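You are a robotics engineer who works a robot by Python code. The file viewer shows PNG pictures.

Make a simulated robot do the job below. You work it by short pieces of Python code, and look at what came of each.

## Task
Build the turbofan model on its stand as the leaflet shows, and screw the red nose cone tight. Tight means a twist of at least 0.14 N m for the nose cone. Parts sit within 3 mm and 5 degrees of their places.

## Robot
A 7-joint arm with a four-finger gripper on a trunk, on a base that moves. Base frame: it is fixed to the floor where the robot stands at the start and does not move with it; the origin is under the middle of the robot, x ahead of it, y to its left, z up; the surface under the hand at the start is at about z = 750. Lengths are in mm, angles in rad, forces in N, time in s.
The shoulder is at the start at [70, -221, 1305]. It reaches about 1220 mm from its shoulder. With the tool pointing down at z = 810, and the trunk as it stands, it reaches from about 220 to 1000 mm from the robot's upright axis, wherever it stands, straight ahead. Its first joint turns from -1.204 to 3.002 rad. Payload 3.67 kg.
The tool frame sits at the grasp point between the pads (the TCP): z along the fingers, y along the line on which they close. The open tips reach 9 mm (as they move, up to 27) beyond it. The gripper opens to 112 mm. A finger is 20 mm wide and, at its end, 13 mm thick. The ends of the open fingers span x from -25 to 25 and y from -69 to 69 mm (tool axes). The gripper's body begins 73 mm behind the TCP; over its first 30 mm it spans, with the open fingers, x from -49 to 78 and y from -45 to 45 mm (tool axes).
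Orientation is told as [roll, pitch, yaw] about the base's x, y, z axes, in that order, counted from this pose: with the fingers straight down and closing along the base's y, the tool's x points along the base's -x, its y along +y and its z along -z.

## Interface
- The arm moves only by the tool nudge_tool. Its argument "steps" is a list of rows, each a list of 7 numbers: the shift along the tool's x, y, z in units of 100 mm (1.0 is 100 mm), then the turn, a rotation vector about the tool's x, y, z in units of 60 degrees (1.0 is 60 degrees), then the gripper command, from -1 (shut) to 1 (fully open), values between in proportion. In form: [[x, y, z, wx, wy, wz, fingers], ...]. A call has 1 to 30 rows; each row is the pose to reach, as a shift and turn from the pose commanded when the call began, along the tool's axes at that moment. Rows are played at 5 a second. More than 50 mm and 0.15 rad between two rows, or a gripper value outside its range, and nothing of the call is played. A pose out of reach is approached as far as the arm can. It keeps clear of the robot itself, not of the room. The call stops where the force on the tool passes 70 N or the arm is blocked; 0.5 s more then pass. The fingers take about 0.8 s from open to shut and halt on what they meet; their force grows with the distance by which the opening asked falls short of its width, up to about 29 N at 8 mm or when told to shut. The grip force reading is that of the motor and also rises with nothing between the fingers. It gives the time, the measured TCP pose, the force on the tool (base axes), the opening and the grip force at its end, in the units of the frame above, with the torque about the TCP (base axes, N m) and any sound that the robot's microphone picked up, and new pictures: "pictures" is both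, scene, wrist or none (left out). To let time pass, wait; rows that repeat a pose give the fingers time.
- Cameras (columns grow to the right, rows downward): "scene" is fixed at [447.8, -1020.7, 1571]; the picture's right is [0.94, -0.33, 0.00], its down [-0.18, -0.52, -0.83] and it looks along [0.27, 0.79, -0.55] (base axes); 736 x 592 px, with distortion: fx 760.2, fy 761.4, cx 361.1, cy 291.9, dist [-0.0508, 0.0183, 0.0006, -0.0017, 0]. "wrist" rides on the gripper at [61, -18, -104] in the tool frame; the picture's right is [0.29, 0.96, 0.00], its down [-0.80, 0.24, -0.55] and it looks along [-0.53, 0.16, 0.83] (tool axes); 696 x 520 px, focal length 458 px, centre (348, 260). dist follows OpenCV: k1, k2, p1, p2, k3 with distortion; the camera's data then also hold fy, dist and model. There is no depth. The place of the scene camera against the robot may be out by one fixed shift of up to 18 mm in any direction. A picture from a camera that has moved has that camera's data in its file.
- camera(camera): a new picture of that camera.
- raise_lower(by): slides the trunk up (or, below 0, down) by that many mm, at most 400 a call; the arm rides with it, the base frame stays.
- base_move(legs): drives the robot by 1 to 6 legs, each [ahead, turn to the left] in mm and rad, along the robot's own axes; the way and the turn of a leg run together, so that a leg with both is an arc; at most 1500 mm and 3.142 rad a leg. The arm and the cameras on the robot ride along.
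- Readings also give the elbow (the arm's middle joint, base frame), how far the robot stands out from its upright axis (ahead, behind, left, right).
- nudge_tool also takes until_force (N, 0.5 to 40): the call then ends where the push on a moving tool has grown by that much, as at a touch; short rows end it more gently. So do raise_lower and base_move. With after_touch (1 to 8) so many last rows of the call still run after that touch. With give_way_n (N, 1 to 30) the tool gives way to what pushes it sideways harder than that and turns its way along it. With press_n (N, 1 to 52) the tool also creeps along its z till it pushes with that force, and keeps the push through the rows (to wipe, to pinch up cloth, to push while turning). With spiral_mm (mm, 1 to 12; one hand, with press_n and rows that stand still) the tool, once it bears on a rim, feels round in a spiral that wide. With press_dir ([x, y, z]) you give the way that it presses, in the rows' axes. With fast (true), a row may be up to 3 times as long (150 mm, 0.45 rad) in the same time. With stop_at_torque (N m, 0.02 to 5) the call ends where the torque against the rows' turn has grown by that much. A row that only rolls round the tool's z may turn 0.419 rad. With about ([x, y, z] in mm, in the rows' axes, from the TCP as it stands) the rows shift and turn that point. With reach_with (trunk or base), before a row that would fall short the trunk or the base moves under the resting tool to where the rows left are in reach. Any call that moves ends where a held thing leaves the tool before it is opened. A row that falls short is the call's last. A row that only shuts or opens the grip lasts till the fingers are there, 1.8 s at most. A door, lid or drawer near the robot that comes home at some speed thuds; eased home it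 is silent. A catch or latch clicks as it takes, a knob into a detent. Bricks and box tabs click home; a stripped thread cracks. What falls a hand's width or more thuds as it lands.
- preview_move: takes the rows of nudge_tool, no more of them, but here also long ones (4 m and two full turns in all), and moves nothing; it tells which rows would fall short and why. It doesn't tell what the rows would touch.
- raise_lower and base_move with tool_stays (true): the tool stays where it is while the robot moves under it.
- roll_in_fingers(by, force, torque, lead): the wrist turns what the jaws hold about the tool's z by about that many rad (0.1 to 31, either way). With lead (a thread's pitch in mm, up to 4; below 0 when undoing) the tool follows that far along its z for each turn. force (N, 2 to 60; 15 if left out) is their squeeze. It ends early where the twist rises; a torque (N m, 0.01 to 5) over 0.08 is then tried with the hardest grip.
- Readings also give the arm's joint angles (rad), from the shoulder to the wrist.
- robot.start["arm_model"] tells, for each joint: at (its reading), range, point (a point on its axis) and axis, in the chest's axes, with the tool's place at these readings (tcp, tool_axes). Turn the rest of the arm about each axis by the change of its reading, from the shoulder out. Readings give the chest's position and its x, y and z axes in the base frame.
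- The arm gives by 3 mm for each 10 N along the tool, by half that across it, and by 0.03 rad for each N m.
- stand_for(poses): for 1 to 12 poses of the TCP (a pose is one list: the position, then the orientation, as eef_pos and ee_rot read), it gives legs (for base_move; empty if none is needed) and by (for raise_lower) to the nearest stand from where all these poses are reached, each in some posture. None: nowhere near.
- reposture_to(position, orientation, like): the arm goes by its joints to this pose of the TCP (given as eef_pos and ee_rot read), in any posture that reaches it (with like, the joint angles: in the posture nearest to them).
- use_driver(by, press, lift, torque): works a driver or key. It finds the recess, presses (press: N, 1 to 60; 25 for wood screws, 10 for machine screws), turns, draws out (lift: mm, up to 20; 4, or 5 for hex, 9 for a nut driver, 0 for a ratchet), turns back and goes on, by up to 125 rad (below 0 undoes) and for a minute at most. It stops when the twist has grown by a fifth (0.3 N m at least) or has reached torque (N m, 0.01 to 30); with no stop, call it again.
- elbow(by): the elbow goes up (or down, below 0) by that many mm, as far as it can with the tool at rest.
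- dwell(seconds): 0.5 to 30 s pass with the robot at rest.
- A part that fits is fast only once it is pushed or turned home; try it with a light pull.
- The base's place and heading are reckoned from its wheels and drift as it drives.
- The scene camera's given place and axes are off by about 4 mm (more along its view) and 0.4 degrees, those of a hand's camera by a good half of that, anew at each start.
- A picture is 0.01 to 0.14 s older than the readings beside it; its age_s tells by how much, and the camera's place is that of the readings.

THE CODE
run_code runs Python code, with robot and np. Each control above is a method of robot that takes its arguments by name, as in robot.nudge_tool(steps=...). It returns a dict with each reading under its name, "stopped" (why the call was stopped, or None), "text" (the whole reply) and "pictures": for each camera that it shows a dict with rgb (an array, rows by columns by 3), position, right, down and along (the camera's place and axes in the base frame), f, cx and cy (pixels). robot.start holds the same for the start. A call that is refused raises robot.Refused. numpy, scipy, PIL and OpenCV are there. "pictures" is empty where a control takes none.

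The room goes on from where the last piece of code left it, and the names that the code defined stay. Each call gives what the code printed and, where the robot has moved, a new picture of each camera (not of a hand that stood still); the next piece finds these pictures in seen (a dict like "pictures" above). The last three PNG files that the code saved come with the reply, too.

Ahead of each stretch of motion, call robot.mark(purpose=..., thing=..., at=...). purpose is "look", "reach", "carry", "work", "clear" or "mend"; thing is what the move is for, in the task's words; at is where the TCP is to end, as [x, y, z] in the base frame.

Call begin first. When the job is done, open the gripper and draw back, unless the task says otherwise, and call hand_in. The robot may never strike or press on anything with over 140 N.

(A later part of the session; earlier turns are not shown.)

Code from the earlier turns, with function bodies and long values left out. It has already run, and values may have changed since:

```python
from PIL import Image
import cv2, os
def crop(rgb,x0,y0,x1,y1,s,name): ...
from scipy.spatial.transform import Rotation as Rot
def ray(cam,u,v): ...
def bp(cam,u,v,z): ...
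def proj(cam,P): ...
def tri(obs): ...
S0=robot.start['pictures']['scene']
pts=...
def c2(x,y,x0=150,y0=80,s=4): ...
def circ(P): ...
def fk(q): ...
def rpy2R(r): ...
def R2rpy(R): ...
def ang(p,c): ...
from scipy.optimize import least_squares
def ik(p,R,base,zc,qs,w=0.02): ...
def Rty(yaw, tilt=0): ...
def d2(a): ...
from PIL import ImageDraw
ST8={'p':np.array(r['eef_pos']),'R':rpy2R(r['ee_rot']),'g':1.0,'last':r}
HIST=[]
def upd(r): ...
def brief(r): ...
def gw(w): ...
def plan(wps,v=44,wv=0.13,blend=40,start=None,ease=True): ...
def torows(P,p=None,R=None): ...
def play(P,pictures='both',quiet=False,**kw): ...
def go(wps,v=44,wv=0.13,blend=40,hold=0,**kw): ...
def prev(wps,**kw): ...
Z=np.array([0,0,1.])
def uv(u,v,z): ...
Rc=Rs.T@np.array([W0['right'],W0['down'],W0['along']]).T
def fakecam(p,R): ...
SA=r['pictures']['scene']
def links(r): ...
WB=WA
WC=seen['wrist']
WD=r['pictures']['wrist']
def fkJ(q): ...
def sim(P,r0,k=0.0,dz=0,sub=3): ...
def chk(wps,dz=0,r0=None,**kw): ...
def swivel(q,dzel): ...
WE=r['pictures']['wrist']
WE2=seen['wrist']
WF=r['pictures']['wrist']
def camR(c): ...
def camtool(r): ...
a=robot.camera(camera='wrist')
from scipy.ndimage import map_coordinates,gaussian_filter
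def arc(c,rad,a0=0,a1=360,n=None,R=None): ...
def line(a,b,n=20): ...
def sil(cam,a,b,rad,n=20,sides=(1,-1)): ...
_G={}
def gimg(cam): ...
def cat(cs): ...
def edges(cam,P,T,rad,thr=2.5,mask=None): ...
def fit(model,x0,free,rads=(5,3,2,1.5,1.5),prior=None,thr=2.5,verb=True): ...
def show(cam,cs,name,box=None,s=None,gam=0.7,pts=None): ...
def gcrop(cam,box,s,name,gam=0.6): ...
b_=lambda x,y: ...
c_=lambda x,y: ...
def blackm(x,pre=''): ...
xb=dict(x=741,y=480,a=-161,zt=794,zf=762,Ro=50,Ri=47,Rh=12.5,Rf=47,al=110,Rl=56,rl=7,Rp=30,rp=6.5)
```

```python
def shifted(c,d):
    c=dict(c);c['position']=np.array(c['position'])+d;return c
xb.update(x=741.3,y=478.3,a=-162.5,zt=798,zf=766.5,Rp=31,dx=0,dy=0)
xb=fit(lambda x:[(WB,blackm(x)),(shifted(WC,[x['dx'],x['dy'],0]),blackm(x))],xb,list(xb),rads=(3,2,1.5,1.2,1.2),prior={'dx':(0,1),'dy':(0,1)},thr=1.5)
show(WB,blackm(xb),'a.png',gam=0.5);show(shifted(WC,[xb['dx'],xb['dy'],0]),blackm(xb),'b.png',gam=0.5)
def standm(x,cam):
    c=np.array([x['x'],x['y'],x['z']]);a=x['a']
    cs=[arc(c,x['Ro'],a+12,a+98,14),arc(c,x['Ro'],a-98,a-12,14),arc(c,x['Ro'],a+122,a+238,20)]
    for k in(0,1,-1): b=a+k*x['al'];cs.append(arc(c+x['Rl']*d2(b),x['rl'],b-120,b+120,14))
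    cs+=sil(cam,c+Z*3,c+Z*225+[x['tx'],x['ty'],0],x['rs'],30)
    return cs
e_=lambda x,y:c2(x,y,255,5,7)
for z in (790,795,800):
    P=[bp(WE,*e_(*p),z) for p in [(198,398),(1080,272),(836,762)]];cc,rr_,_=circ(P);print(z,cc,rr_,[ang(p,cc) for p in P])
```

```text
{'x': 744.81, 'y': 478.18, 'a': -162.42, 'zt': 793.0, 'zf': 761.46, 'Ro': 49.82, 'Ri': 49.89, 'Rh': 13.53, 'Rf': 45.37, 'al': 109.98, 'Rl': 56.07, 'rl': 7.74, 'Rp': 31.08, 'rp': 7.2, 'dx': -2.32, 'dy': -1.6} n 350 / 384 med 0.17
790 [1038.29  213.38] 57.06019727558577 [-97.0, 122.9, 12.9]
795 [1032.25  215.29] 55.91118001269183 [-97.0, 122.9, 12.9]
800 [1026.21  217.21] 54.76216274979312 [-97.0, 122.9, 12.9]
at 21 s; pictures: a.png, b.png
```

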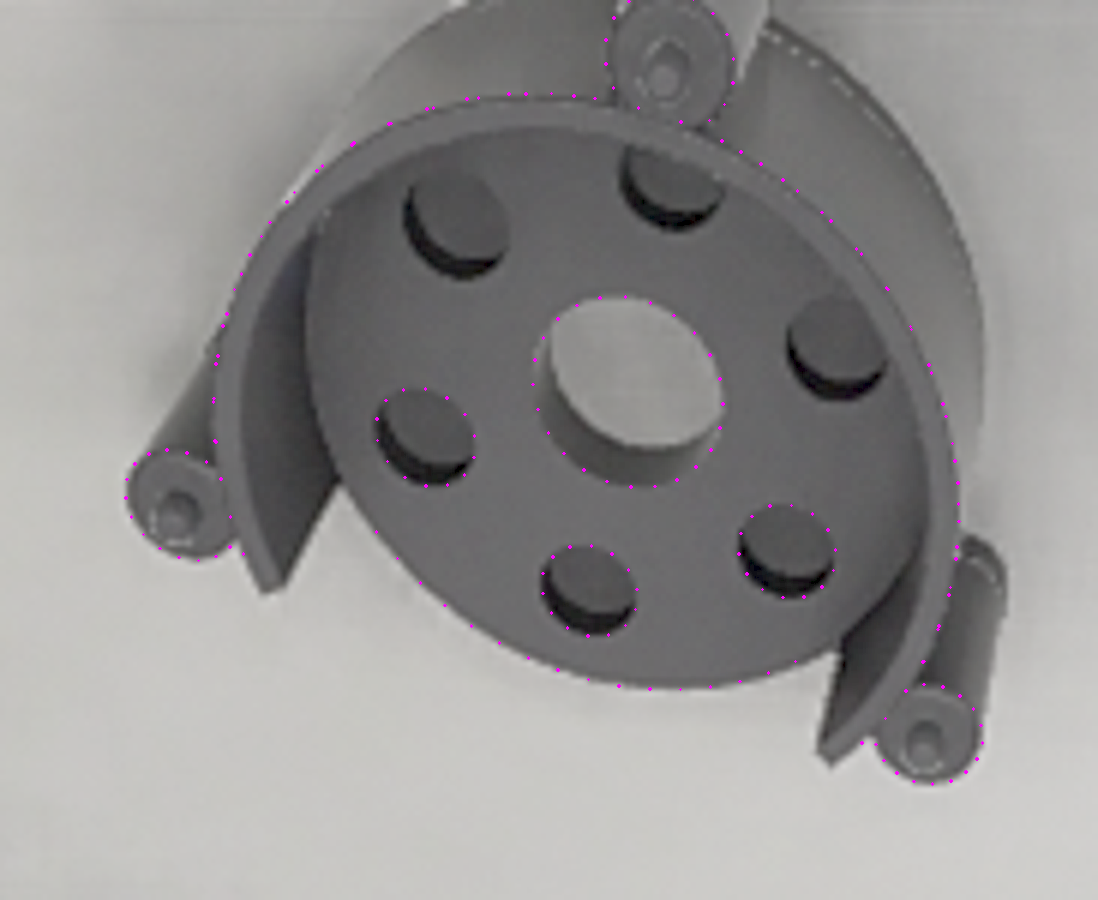

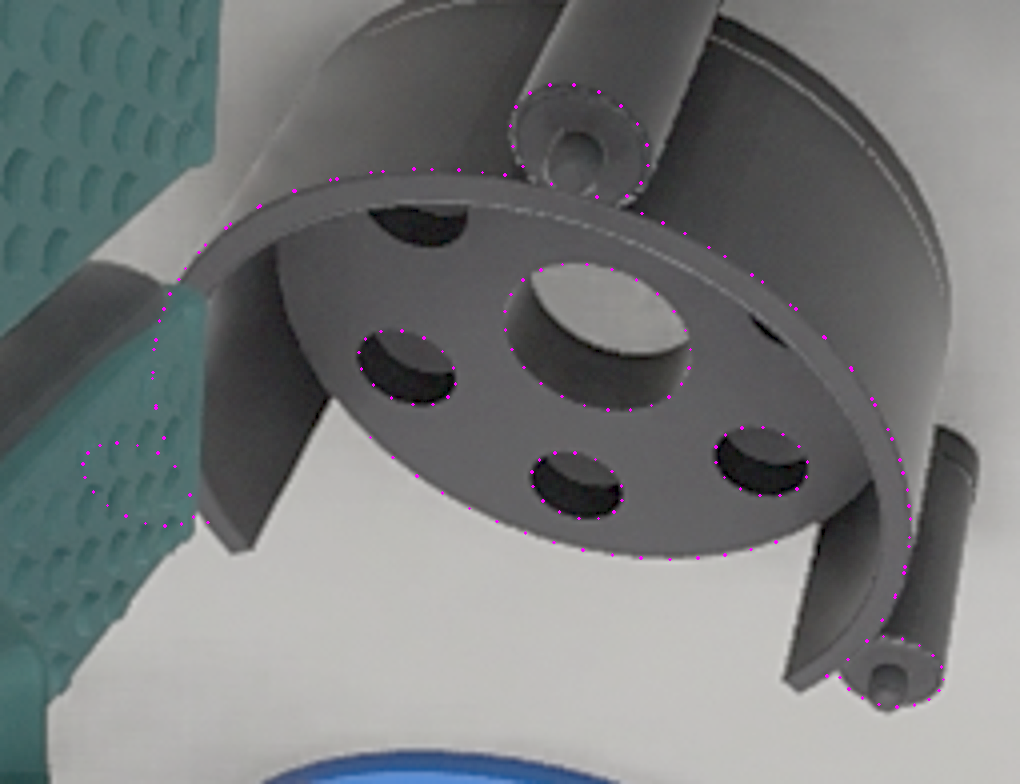

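```python
xs=dict(x=1032.2,y=215.3,z=795,a=12.9,Ro=49.5,al=110,Rl=56,rl=7.7,tx=0,ty=0,rs=4)
xs=fit(lambda x:[(WE,standm(x,WE))],xs,['x','y','z','a','Ro','rl','rs','tx','ty'],rads=(3,2,1.5,1.2),prior={'tx':(0,1),'ty':(0,1)},thr=1.5)
show(WE,standm(xs,WE),'a.png',box=(255,5,435,135))
o,d=ray(WE,*c2(255,893,255,280,9));t=((np.array([xs['x'],xs['y']])-o[:2])@d[:2])/(d[:2]@d[:2]);print('tip',o+t*d)
o,d=ray(WE,*c2(295,725,255,280,9));t=((np.array([xs['x'],xs['y']])-o[:2])@d[:2])/(d[:2]@d[:2]);print('thread start',o+t*d)
Rc=np.array([[0.29,0.96,0],[-0.80,0.24,-0.55],[-0.53,0.16,0.83]]).T
Ms=[camtool(h) for h in [robot.start]+HIST if 'wrist' in h['pictures']]
Rc=Rot.from_matrix([m[1] for m in Ms]).mean().as_matrix();CAMP=np.mean([m[0] for m in Ms],0);print(Rc,CAMP)
TC=fakecam(np.zeros(3),np.eye(3))
def ony(cam,u,v,y):
    o,d=ray(cam,u,v);return o+d*(y-o[1])/d[1]
for (u,v),y in [((283,153),-56),((279,311),-56),((273,377),-56),((269,496),-56),((1132,403),56),((1057,517),56),((1027,570),56),((967,661),56),((45,280),-56),((1325,620),56),((1215,738),56)]:
    print(ony(TC,u/2-.25,v/2-.25,y))
gcrop(WD,(0,50,170,330),4,'b.png');gcrop(WD,(470,190,696,470),4,'c.png')
```

```text
{'x': 1035.04, 'y': 214.61, 'z': 792.6, 'a': 12.91, 'Ro': 49.92, 'rl': 8.47, 'rs': 3.87, 'tx': 0.11, 'ty': 0.21} n 146 / 150 med 0.13
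tip [1035.19  215.09 1035.7 ]
thread start [1035.24  215.25 1023.55]
[[ 0.29 -0.8  -0.53]
 [ 0.96  0.24  0.16]
 [-0.   -0.55  0.83]] [  61.33  -19.01 -104.4 ]
[ 27.19 -56.     1.34]
[  7.91 -56.     2.51]
[ -0.76 -56.     1.56]
[-19.63 -56.     2.21]
[23.87 56.   11.65]
[ 3.27 56.   12.54]
[-6.74 56.   11.85]
[-27.63  56.    12.68]
[ 28.06 -56.   -42.52]
[ 23.94  56.   -35.64]
[  6.22  56.   -35.07]
at 21 s; pictures: a.png, b.png, c.png
```

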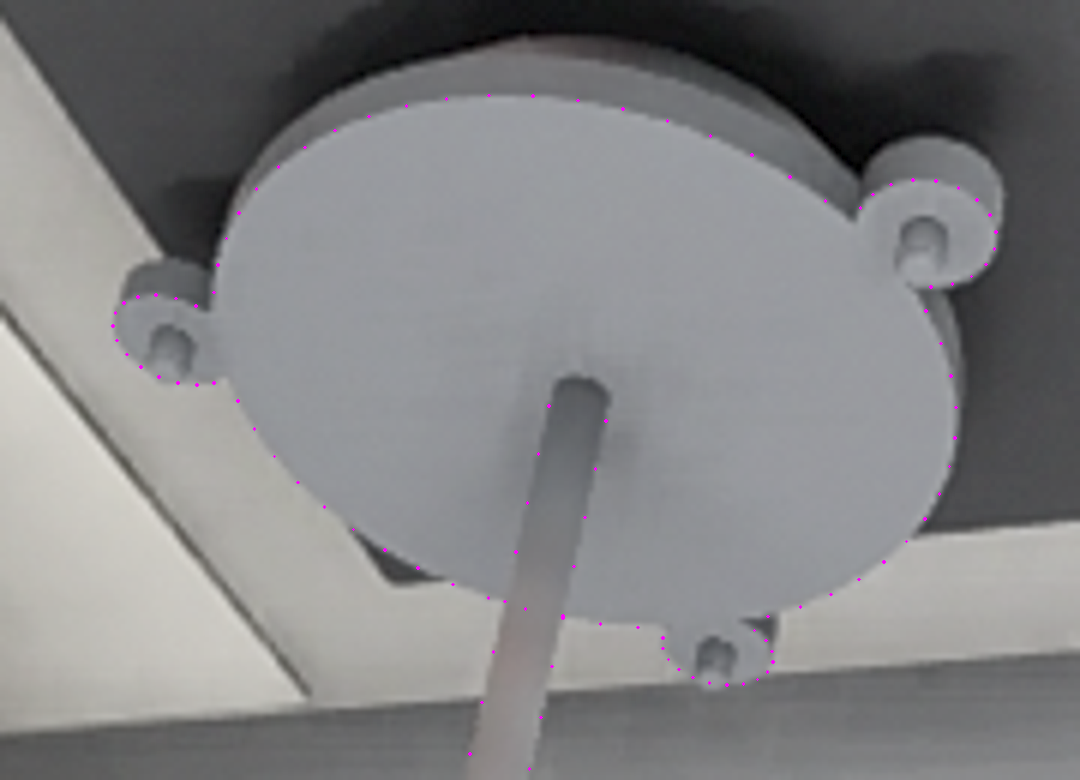

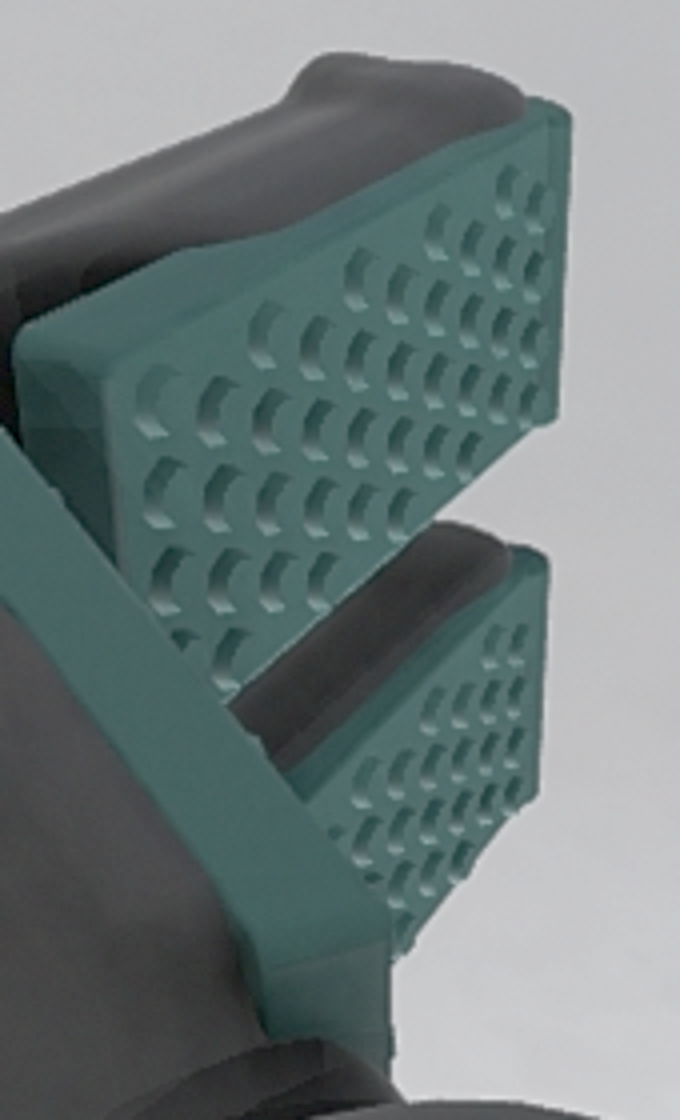

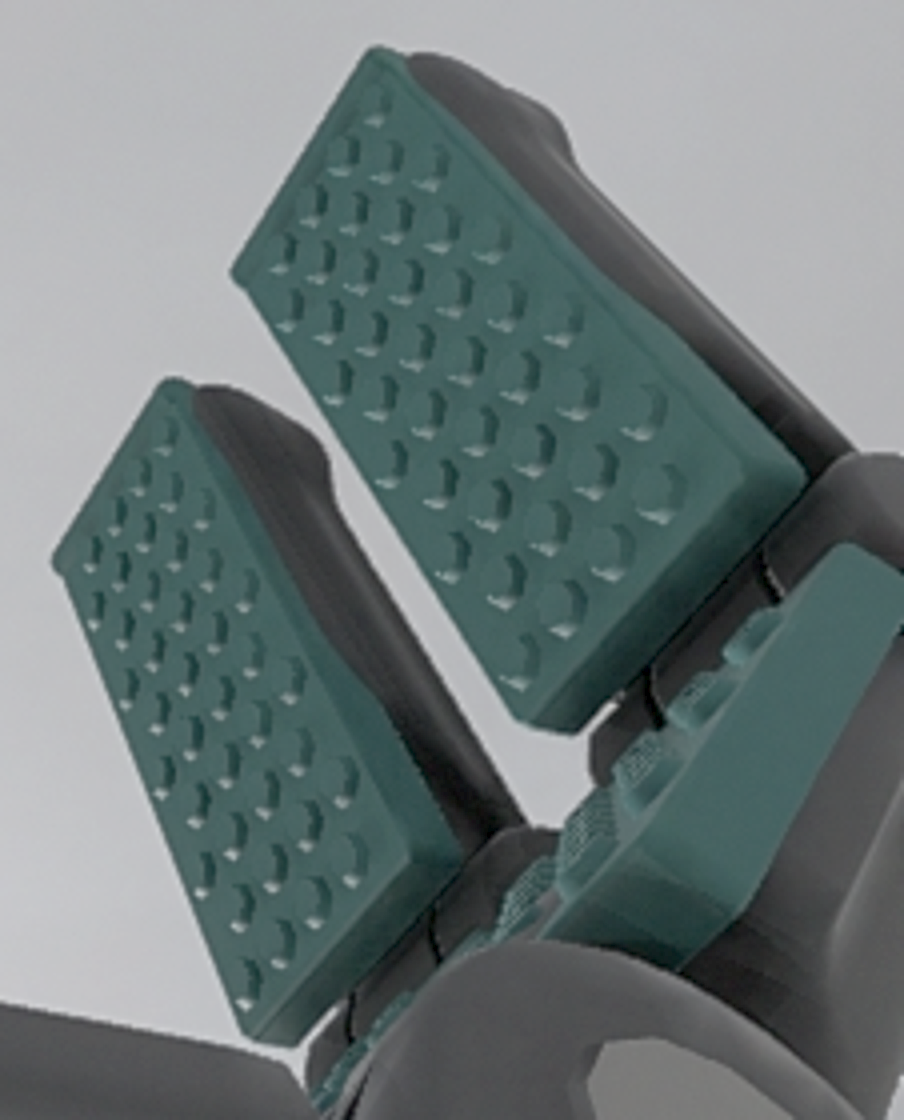

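```python
padpx=[(570/4,50+112/4),(558/4,50+420/4),(549/4,50+553/4),(538/4,50+793/4),(470+372/4,190+44/4),(470+231/4,190+272/4),(470+167/4,190+377/4),(470+52/4,190+563/4)]
padpx=np.array(padpx)-0.5+0.125
pad3=np.array([[25,-56,9],[5,-56,9],[-5,-56,9],[-25,-56,9],[25,56,9],[5,56,9],[-5,56,9],[-25,56,9]],float)
def tcam(v):
    M=Rot.from_rotvec(np.radians(v[3:6])).as_matrix()@Rc
    return dict(position=CAMP+v[:3],right=M[:,0],down=M[:,1],along=M[:,2],f=458.,cx=348.,cy=260.)
def f(v):
    P=pad3.copy();P[:,0]=np.sign(P[:,0])*(15+(np.abs(P[:,0])-15)*v[6]/10);P[:,2]+=v[7]
    return np.r_[(proj(tcam(v),P)-padpx).ravel()/0.6,v[:3]/2.3,v[3:6]/0.25,(v[6]-10)/0.5,v[7]/0.5]
s=least_squares(f,[0,0,0,0,0,0,10,0]);print(s.x,s.fun[:16]*0.6);DC=s.x[:6].copy()
def wcam(c,dc=None):
    dc=DC if dc is None else dc
    Rt=camR(c)@Rc.T;M=Rt@Rot.from_rotvec(np.radians(dc[3:6])).as_matrix()@Rc
    d=dict(c);d.update(position=np.array(c['position'])+Rt@dc[:3],right=M[:,0],down=M[:,1],along=M[:,2]);return d
def toolof(c):
    Rt=camR(c)@Rc.T;return np.array(c['position'])-Rt@CAMP,Rt
xs=fit(lambda x:[(wcam(WE),standm(x,wcam(WE)))],xs,['x','y','z','a','Ro','rl','rs','tx','ty'],rads=(4,3,2,1.5,1.2),prior={'tx':(0,1),'ty':(0,1)},thr=1.5)
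xb.update(Ri=46.2)
xb=fit(lambda x:[(wcam(WB),blackm(x)),(shifted(wcam(WC),[x['dx'],x['dy'],0]),blackm(x))],xb,[k for k in xb if k not in('Ri','Rl')],rads=(3,2,1.5,1.2,1.2),prior={'dx':(0,1),'dy':(0,1)},thr=1.5)
def scam(x,c=None):
    c=c or S0;M=Rot.from_rotvec(np.radians([x['rx'],x['ry'],x['rz']])).as_matrix()@camR(c)
    d=dict(c);d.update(position=np.array(c['position'])+[x['sx'],x['sy'],x['sz']],right=M[:,0],down=M[:,1],along=M[:,2]);return d
cs=np.array([xs['x'],xs['y'],xs['z']]);cb=np.array([xb['x'],xb['y'],xb['zt']])
P3=[cs+56*d2(xs['a']+k) for k in(110,0,-110)]+[cs,cs+Z*243]+[cb+56*d2(xb['a']+k) for k in(-110,0,110)]
px=[c2(*p,375,110,7) for p in [(237,822),(551,826),(456,973),(398,876),(437,84)]]+[c2(*p,150,150,4) for p in [(435,162),(365,232),(533,227)]]
K=['sx','sy','sz','rx','ry','rz']
s=least_squares(lambda v:np.r_[(proj(scam(dict(zip(K,v))),P3)-px).ravel()/0.5,v[:3]/15,v[3:]/0.5],np.zeros(6));XS=dict(zip(K,s.x));print(s.x,s.fun[:16]*0.5)
SC=scam(XS)
for k,(u,v,z) in pts.items(): print(k,bp(SC,u,v,z))
```

```text
[ 0.47  2.64 -0.17  0.04 -0.1   0.08  9.9   0.01] [ 0.27 -0.76 -0.35 -0.44  0.28  1.03  0.26  0.37  0.28 -0.44 -0.17  0.27 -0.51  0.42 -0.11 -0.26]
{'x': 1035.63, 'y': 216.8, 'z': 793.2, 'a': 12.85, 'Ro': 49.93, 'rl': 8.47, 'rs': 3.87, 'tx': 0.08, 'ty': 0.16} n 147 / 150 med 0.13
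{'x': 744.53, 'y': 480.36, 'a': -162.5, 'zt': 793.0, 'zf': 761.28, 'Ro': 49.91, 'Rh': 13.57, 'Rf': 45.51, 'al': 109.85, 'rl': 7.73, 'Rp': 31.17, 'rp': 7.22, 'dx': -2.27, 'dy': -1.52} n 343 / 384 med 0.16
[10.07  1.69 -9.36 -0.36  0.22  0.03] [ 0.46 -0.45 -0.29  0.13 -0.5  -0.2  -0.15  0.02  0.52 -0.    0.13 -0.23 -0.15  0.08 -0.03  0.69]
greyA [581.61 485.51 755.  ]
silvA [615.72 360.26 755.  ]
black [746.44 484.26 775.  ]
blue [932.57 541.2  755.  ]
fan [923.85 367.36 780.  ]
red [894.44 227.34 775.  ]
silvB [752.74 208.9  755.  ]
silvC [792.39  62.78 755.  ]
green [731.96 -88.79 775.  ]
teal [ 868.48 -173.75  775.  ]
purple [ 740.62 -198.87  775.  ]
orange [1015.37 -279.6   775.  ]
greyB [ 866.84 -326.55  755.  ]
sleeve [ 794.05 -396.9   750.  ]
cone [940.75 -46.02 750.  ]
y1 [734.47 360.39 750.  ]
y2 [897.61 119.56 750.  ]
y3 [927.37  57.35 750.  ]
y4 [908.54  -7.92 750.  ]
y5 [ 854.22 -104.39  750.  ]
y6 [ 748.24 -288.22  750.  ]
shaftbase [1039.82  222.36  790.  ]
leafBL [992.59  84.69 750.  ]
leafBR [1101.06 -318.31  750.  ]
tableFR [ 728.62 -465.18  750.  ]
tableFL [482.87 542.15 750.  ]
tableBL [1043.99  689.79  750.  ]
at 21 s; pictures: none, as the robot has not moved
```

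```python
cg=np.array([866,-326,0.]);ag=6.6
RG=75.8
pg=cg+RG*d2(ag+110);Rg=Rty(ag+110-180)
o=chk([(pg+Z*870,Rg,1)])
robot.mark(purpose="reach",thing="first grey casing",at=(pg+Z*783).tolist())
r=go([(pg+Z*870,Rg,1)]);print(r['elbow']);WG=r['pictures']['wrist']
gcrop(WG,(0,0,696,520),2,'a.png',0.8)
```

```text
11 rows; max elbow 1114.0 u,v 460 -631 | end 993.0 306 -623 q [ 2.26  1.98  1.01  2.22 -1.73 -1.79  1.8 ] margins [0.64 0.58 1.56 0.21 0.81 0.22 1.2 ] err 0.0
t 23.7 p [831.4, -259.2, 870.3] rot [-0.002, -0.002, -1.099] F [0.1, 0.0, 0.3] T [0.0, 0.02, 0.04] w 111.9 ff 0.1 q [2.241, 1.981, 1.023, 2.224, -1.726, -1.787, 1.799] stop None
   > joints allow a turn about the tool's z of: [1.222, -4.712]
   > stops so far: 1
[449.4, -530.3, 994.5]
at 24 s; pictures: scene, wrist, a.png
```

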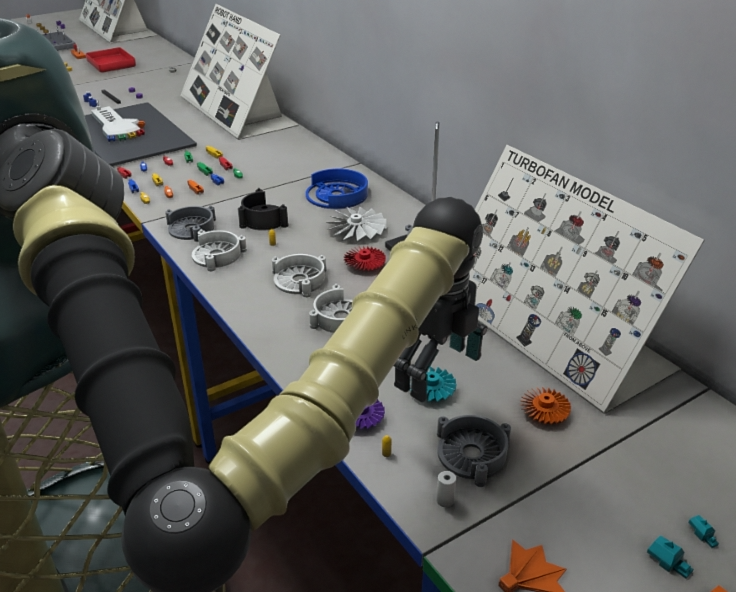

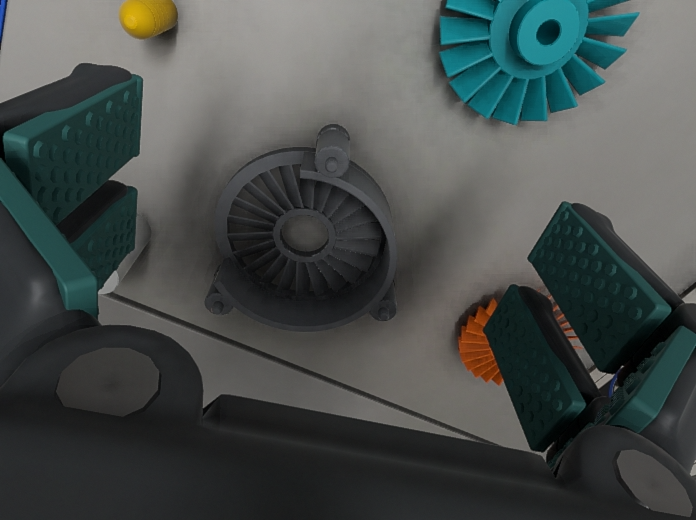

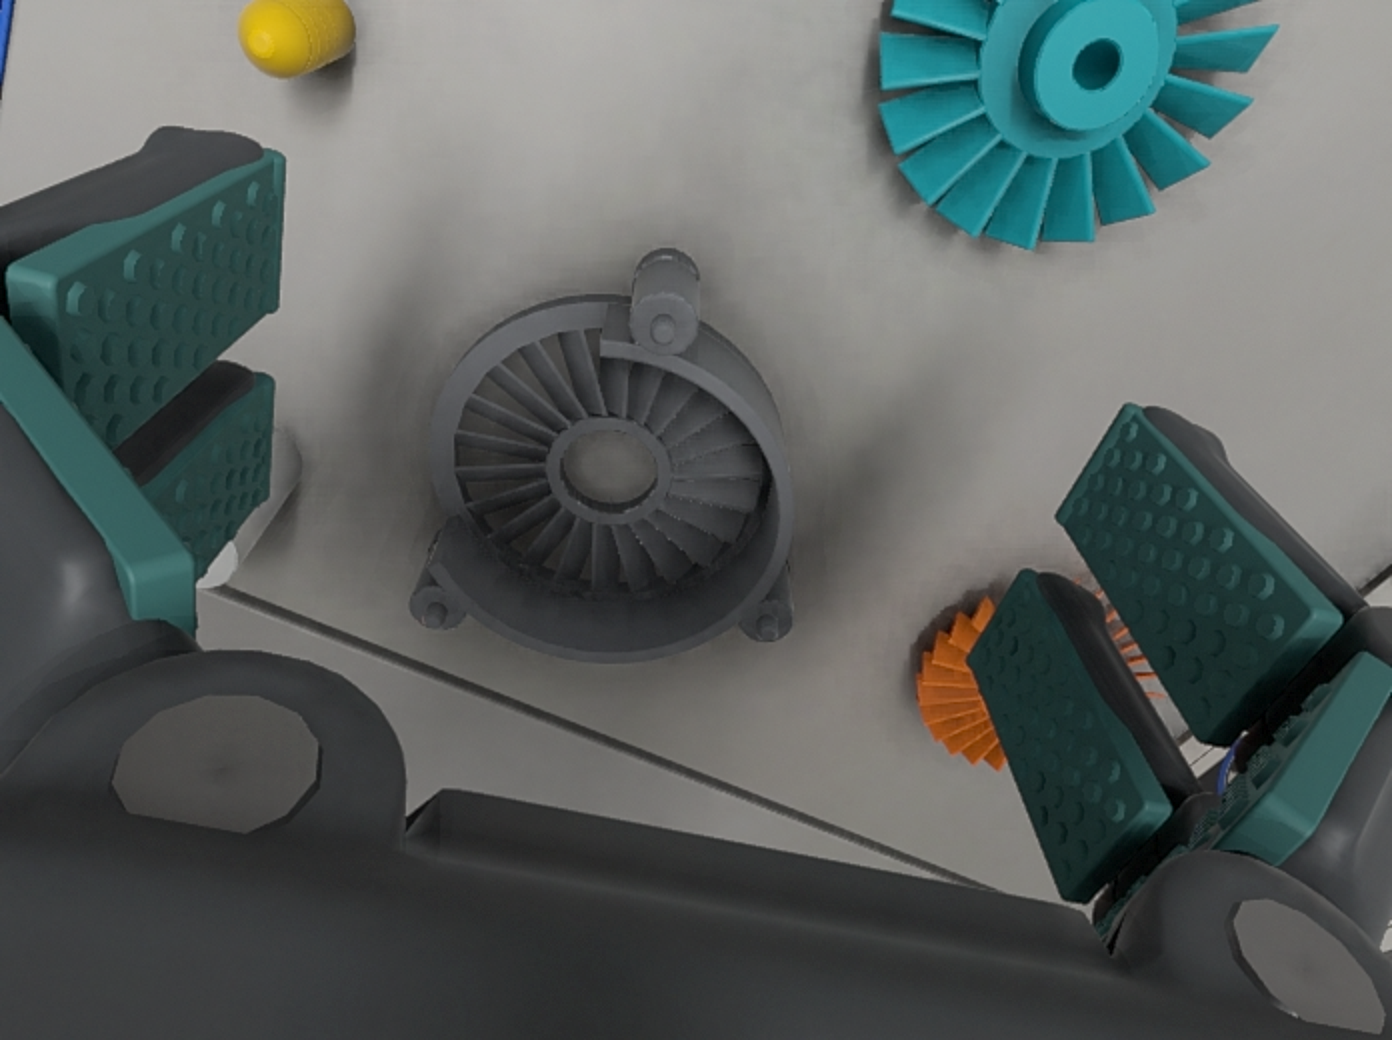

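```python
def casm(x,cam,floor=True,low=True):
    Rp=Rot.from_rotvec(np.radians([x.get('rx',0),x.get('ry',0),0])).as_matrix()
    c=np.array([x['x'],x['y'],x['z']]);a=x['a'];H=Z*x['H']
    cs=[arc(H,x['Ro'],a-100,a-12,16),arc(H,x['Ro'],a+12,a+100,16),arc(H,x['Ri'],a-118,a+118,40)]
    if floor: cs+=[arc(Z*x['hc'],x['Rh'],n=20),arc(Z*x['hf'],x['Ro'],a+130,a+230,20)]
    w=Rp.T@(np.array(cam['position'])-c);aw=np.degrees(np.arctan2(w[1],w[0]));D=np.hypot(w[0],w[1])
    if low and D>60: h=np.degrees(np.arccos(50/D))*0.9;cs.append(arc(Z*0,x['Ro'],aw-h,aw+h,20))
    for k in(0,1,-1): b=a+k*x['al'];cs.append(arc(H+x['Rl']*d2(b),x['rl'],b-130,b+130,14))
    return [(P@Rp.T+c,T@Rp.T) for P,T in cs]
CAS=dict(H=28,Ro=49.9,Ri=46.2,Rh=13.5,hc=7,hf=4,al=110,Rl=56,rl=7.73)
cw=wcam(WG)
P=[bp(cw,u/2-.25,v/2-.25,778) for u,v in [(664,323),(767,620),(435,607)]];cc,rr_,_=circ(P);print(cc,rr_,[ang(p,cc) for p in P])
xg=dict(CAS,x=cc[0],y=cc[1],z=750,a=ang(P[1],cc))
xg=fit(lambda x:[(cw,casm(x,cw))],xg,['x','y','z','a'],rads=(3,2),thr=1.5)
xg=fit(lambda x:[(cw,casm(x,cw))],xg,['x','y','z','a','H','Ri','Rh','hc','hf','rl','Ro','al'],rads=(2,1.5,1.2,1.2),thr=1.5)
show(cw,casm(xg,cw),'a.png',gam=0.5)
gcrop(WG,(430,0,650,135),6,'b.png',0.8)
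```

```text
[ 861.88 -323.9 ] 55.98802605441602 [115.5, 6.2, -104.5]
{'x': 862.42, 'y': -324.54, 'z': 749.17, 'a': 5.82} n 165 / 174 med 0.4
{'x': 862.58, 'y': -324.69, 'z': 747.74, 'a': 5.78, 'H': 29.29, 'Ri': 45.98, 'Rh': 12.91, 'hc': 7.07, 'hf': 5.75, 'rl': 7.72, 'Ro': 50.06, 'al': 109.98} n 160 / 174 med 0.17
at 24 s; pictures: a.png, b.png
```

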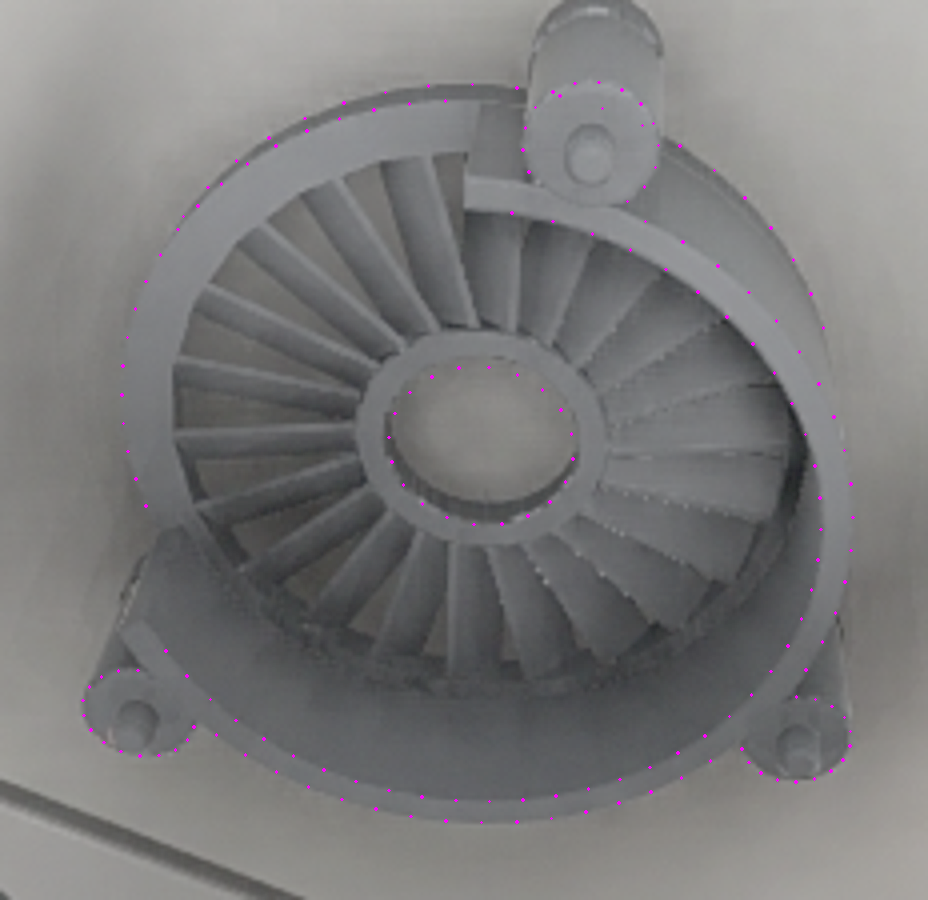

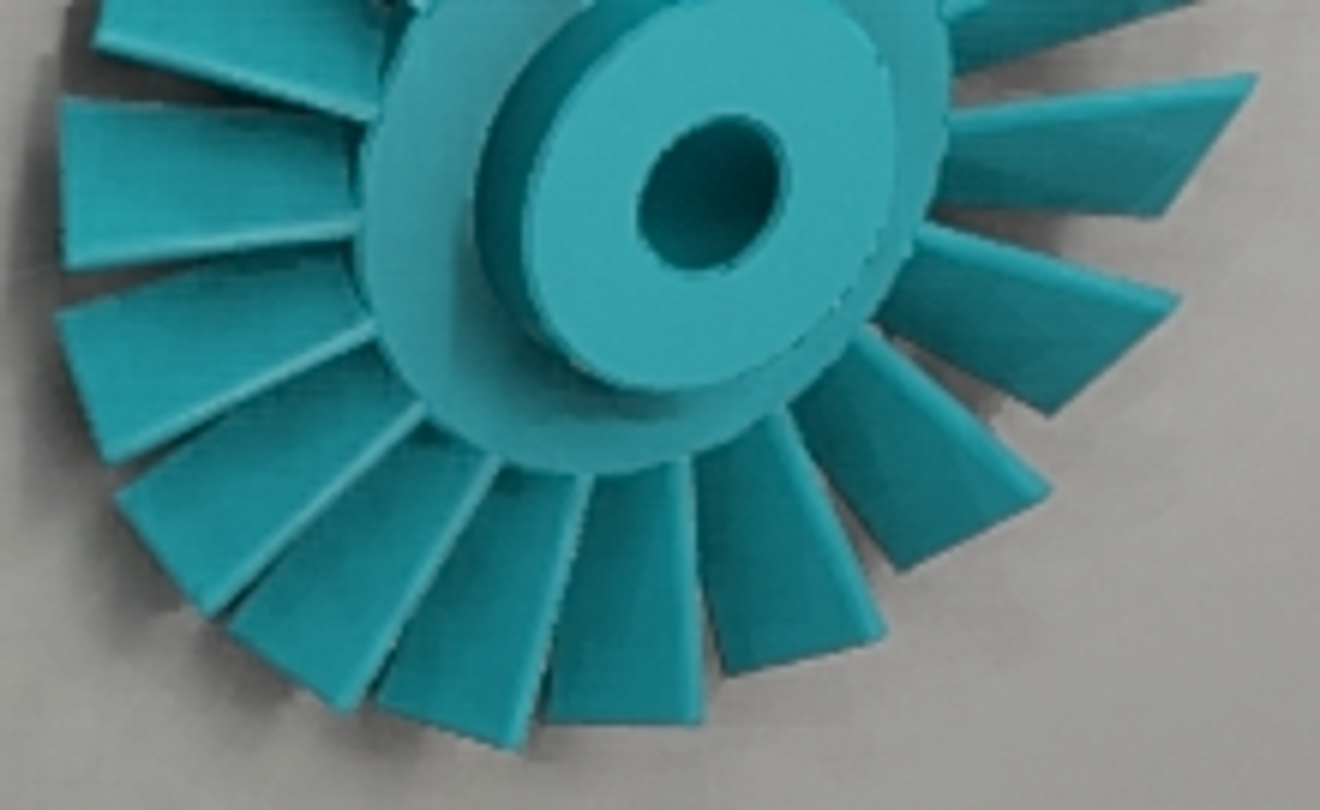

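```python
def sync(c):
    ST8['p'],ST8['R']=toolof(c)
print(toolof(WG)[0],ST8['p'],np.degrees(R2rpy(toolof(WG)[1])),np.degrees(R2rpy(ST8['R'])))
sync(WG)
CAS.update(H=28.5,Ro=50,Ri=46,Rh=13.3,hc=6.5,hf=5)
cg=np.array([xg['x'],xg['y'],0]);ag=xg['a'];pg=cg+RG*d2(ag+110);Rg=Rty(ag+110-180)
r=go([(pg+Z*820,Rg,gw(36)),(pg+Z*781,Rg,gw(32))],v=25);WH=r['pictures']['wrist']
cw=wcam(WH);show(cw,casm(xg,cw),'a.png',box=(0,0,696,520),s=2,gam=0.6)
print(toolof(WH)[0]-pg,np.degrees(R2rpy(toolof(WH)[1])))
```

```text
[ 832.14 -259.09  870.4 ] [ 831.4 -259.2  870.3] [ -0.05  -0.2  -63.01] [ -0.11  -0.11 -62.97]
t 25.2 p [828.8, -255.8, 805.4] rot [-0.008, -0.05, -1.125] F [-4.7, -7.7, 60.3] T [-1.71, 0.01, 0.01] w 34.8 ff 10.3 q [2.225, 1.988, 0.867, 2.217, -1.868, -1.672, 1.834] stop None
   > joints allow a turn about the tool's z of: [1.222, -4.712]
   > stops so far: 1
[  0.36   0.91 805.1 ] [ -0.45  -2.83 -64.52]
at 25 s; pictures: scene, wrist, a.png
```

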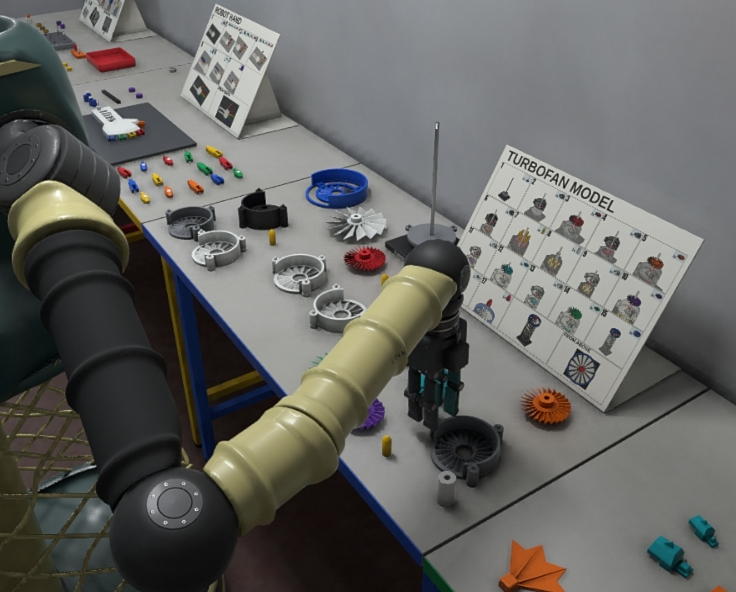

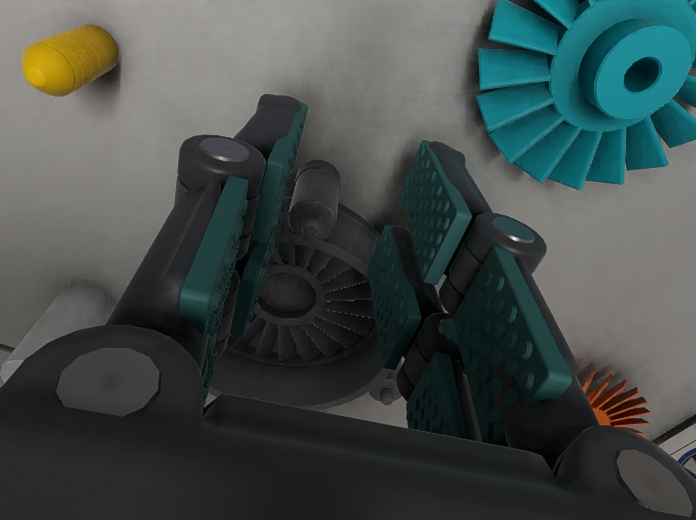

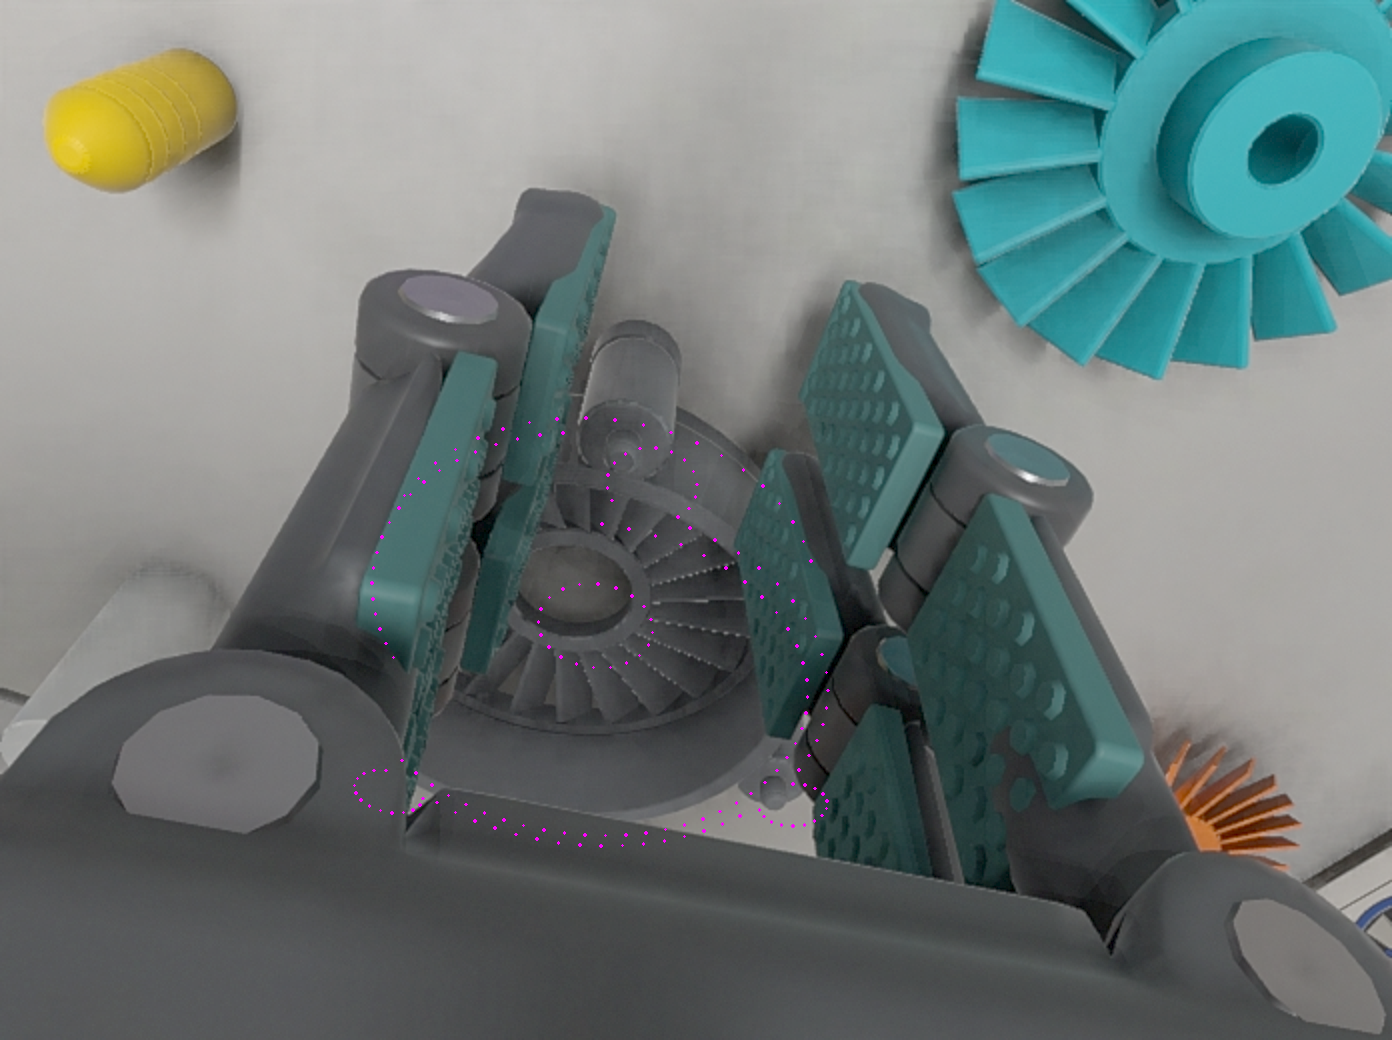

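```python
ST8['p']=pg+Z*781;ST8['R']=Rg
robot.mark(purpose="mend",thing="first grey casing",at=(pg+Z*818).tolist())
r=go([(pg+Z*818,Rg,gw(32))],v=15);WI=r['pictures']['wrist']
print(toolof(WI)[0]-pg,np.degrees(R2rpy(toolof(WI)[1])))
cw=wcam(WI);show(cw,casm(xg,cw),'a.png',box=(0,0,696,520),s=2,gam=0.6)
print(tri([(wcam(WG),548,32),(wcam(WH),642.7,74.3)]),tri([(wcam(WG),131.3,20.5),(wcam(WH),35.5,77)]))
```

```text
t 26.5 p [828.5, -255.6, 815.2] rot [-0.001, -0.002, -1.126] F [-0.9, 0.4, -0.7] T [-0.02, 0.0, 0.01] w 35.3 ff 0.0 q [2.225, 2.002, 0.908, 2.215, -1.81, -1.682, 1.815] stop stopped in row 4: the held thing left the tool; the commanded pose is now the measured one
   > joints allow a turn about the tool's z of: [1.222, -4.712]
   > stops so far: 1
   > stopped in row 4: the held thing left the tool; the commanded pose is now the measured one
[ -0.33  -1.37 814.27] [ -0.07  -0.09 -64.4 ]
(array([ 859.84, -177.49,  785.85]), [0.49040456079181755, 0.49040456079173156]) (array([ 745.41, -282.85,  782.94]), [0.45235753406076473, 0.45235753406092527])
at 26 s; pictures: scene, wrist, a.png
```

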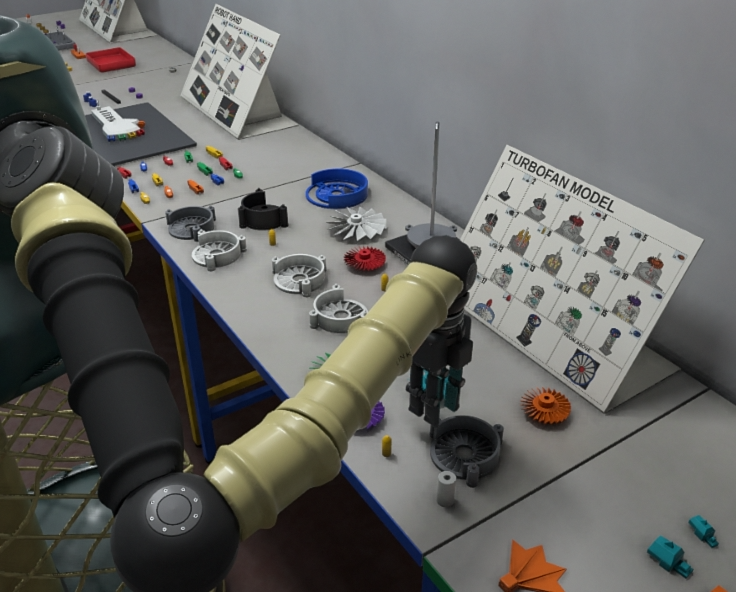

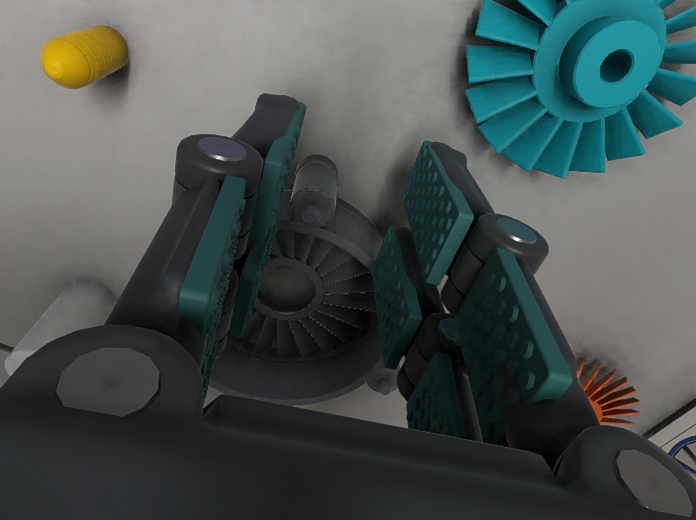

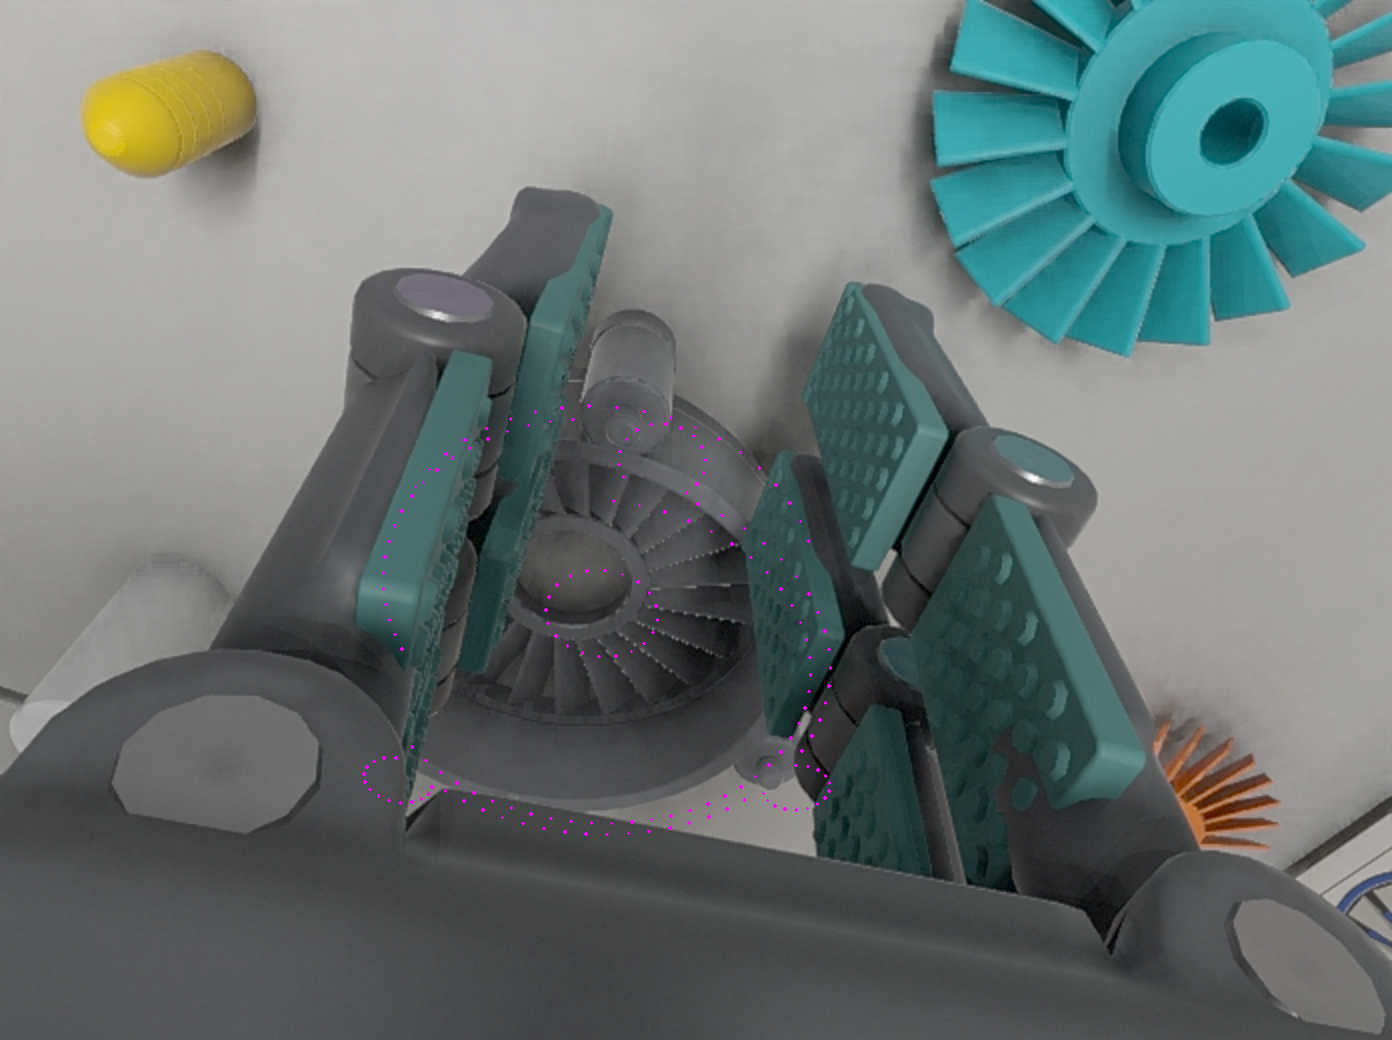

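```python
def polymask(polys,inv=False):
    m=np.zeros((520,696),np.uint8)
    for p in polys: cv2.fillPoly(m,[np.round(np.array(p)).astype(np.int32)],1)
    return (m==0) if inv else m>0
PALM=[(0,375),(30,345),(70,326),(130,322),(175,340),(200,368),(205,402),(220,391),(545,451),(556,468),(575,435),(610,422),(660,435),(696,465),(696,520),(0,520)]
mI=polymask([np.array([(620,210),(840,290),(795,400),(775,455),(740,545),(760,740),(795,745),(800,835),(440,780),(425,760),(450,690),(495,675)])/2])
print(tri([(wcam(WG),548,32),(wcam(WI),617,65.5)]),tri([(wcam(WG),131.3,20.5),(wcam(WI),52.5,67.5)]))
lug=bp(cw,626/2,417/2,777);lug2=bp(cw,768/2,758/2,777);cen=bp(cw,575/2,570/2,755);print(lug,lug2,cen)
xg2=dict(CAS,x=cen[0],y=cen[1],z=748.5,a=ang(lug,cen)-110)
xg2=fit(lambda x:[(cw,casm(x,cw),mI)],xg2,['x','y','z','a'],rads=(5,3,2,1.5,1.2),thr=1.5)
show(cw,casm(xg2,cw),'a.png',gam=0.5)
pt_,Rt_=toolof(WI);print('centre in tool',Rt_.T@(np.array([xg2['x'],xg2['y'],777])-pt_))
TC=tcam(DC)
for (u,v) in [(852,282),(803,398),(790,454),(746,548),(945,432),(868,565)]: print(ony(TC,u/2-.25,v/2-.25,17.6))
im=Image.new('RGB',(1400,700));im.paste(Image.fromarray(SA['rgb'][400:520,400:520]).resize((700,700),Image.BICUBIC),(0,0));im.paste(Image.fromarray(seen['scene']['rgb'][400:520,400:520]).resize((700,700),Image.BICUBIC),(700,0));im.save('b.png')
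```

```text
(array([ 863.01, -176.74,  777.62]), [0.2111125370794529, 0.21111253707948532]) (array([ 746.83, -279.76,  790.86]), [0.02287396010888153, 0.022873960108560232])
[ 827.96 -271.72  777.  ] [ 906.73 -316.32  777.  ] [ 850.26 -318.55  755.  ]
{'x': 850.4, 'y': -317.53, 'z': 749.52, 'a': 6.99} n 27 / 174 med 0.28
centre in tool [-62.93  -6.72  37.38]
[25.5  17.6  23.71]
[ 5.67 17.6  25.01]
[-1.61 17.6  19.63]
[-22.86  17.6   23.04]
[ 29.32  17.6  -28.4 ]
[ 11.44  17.6  -26.23]
at 26 s; pictures: a.png, b.png
```

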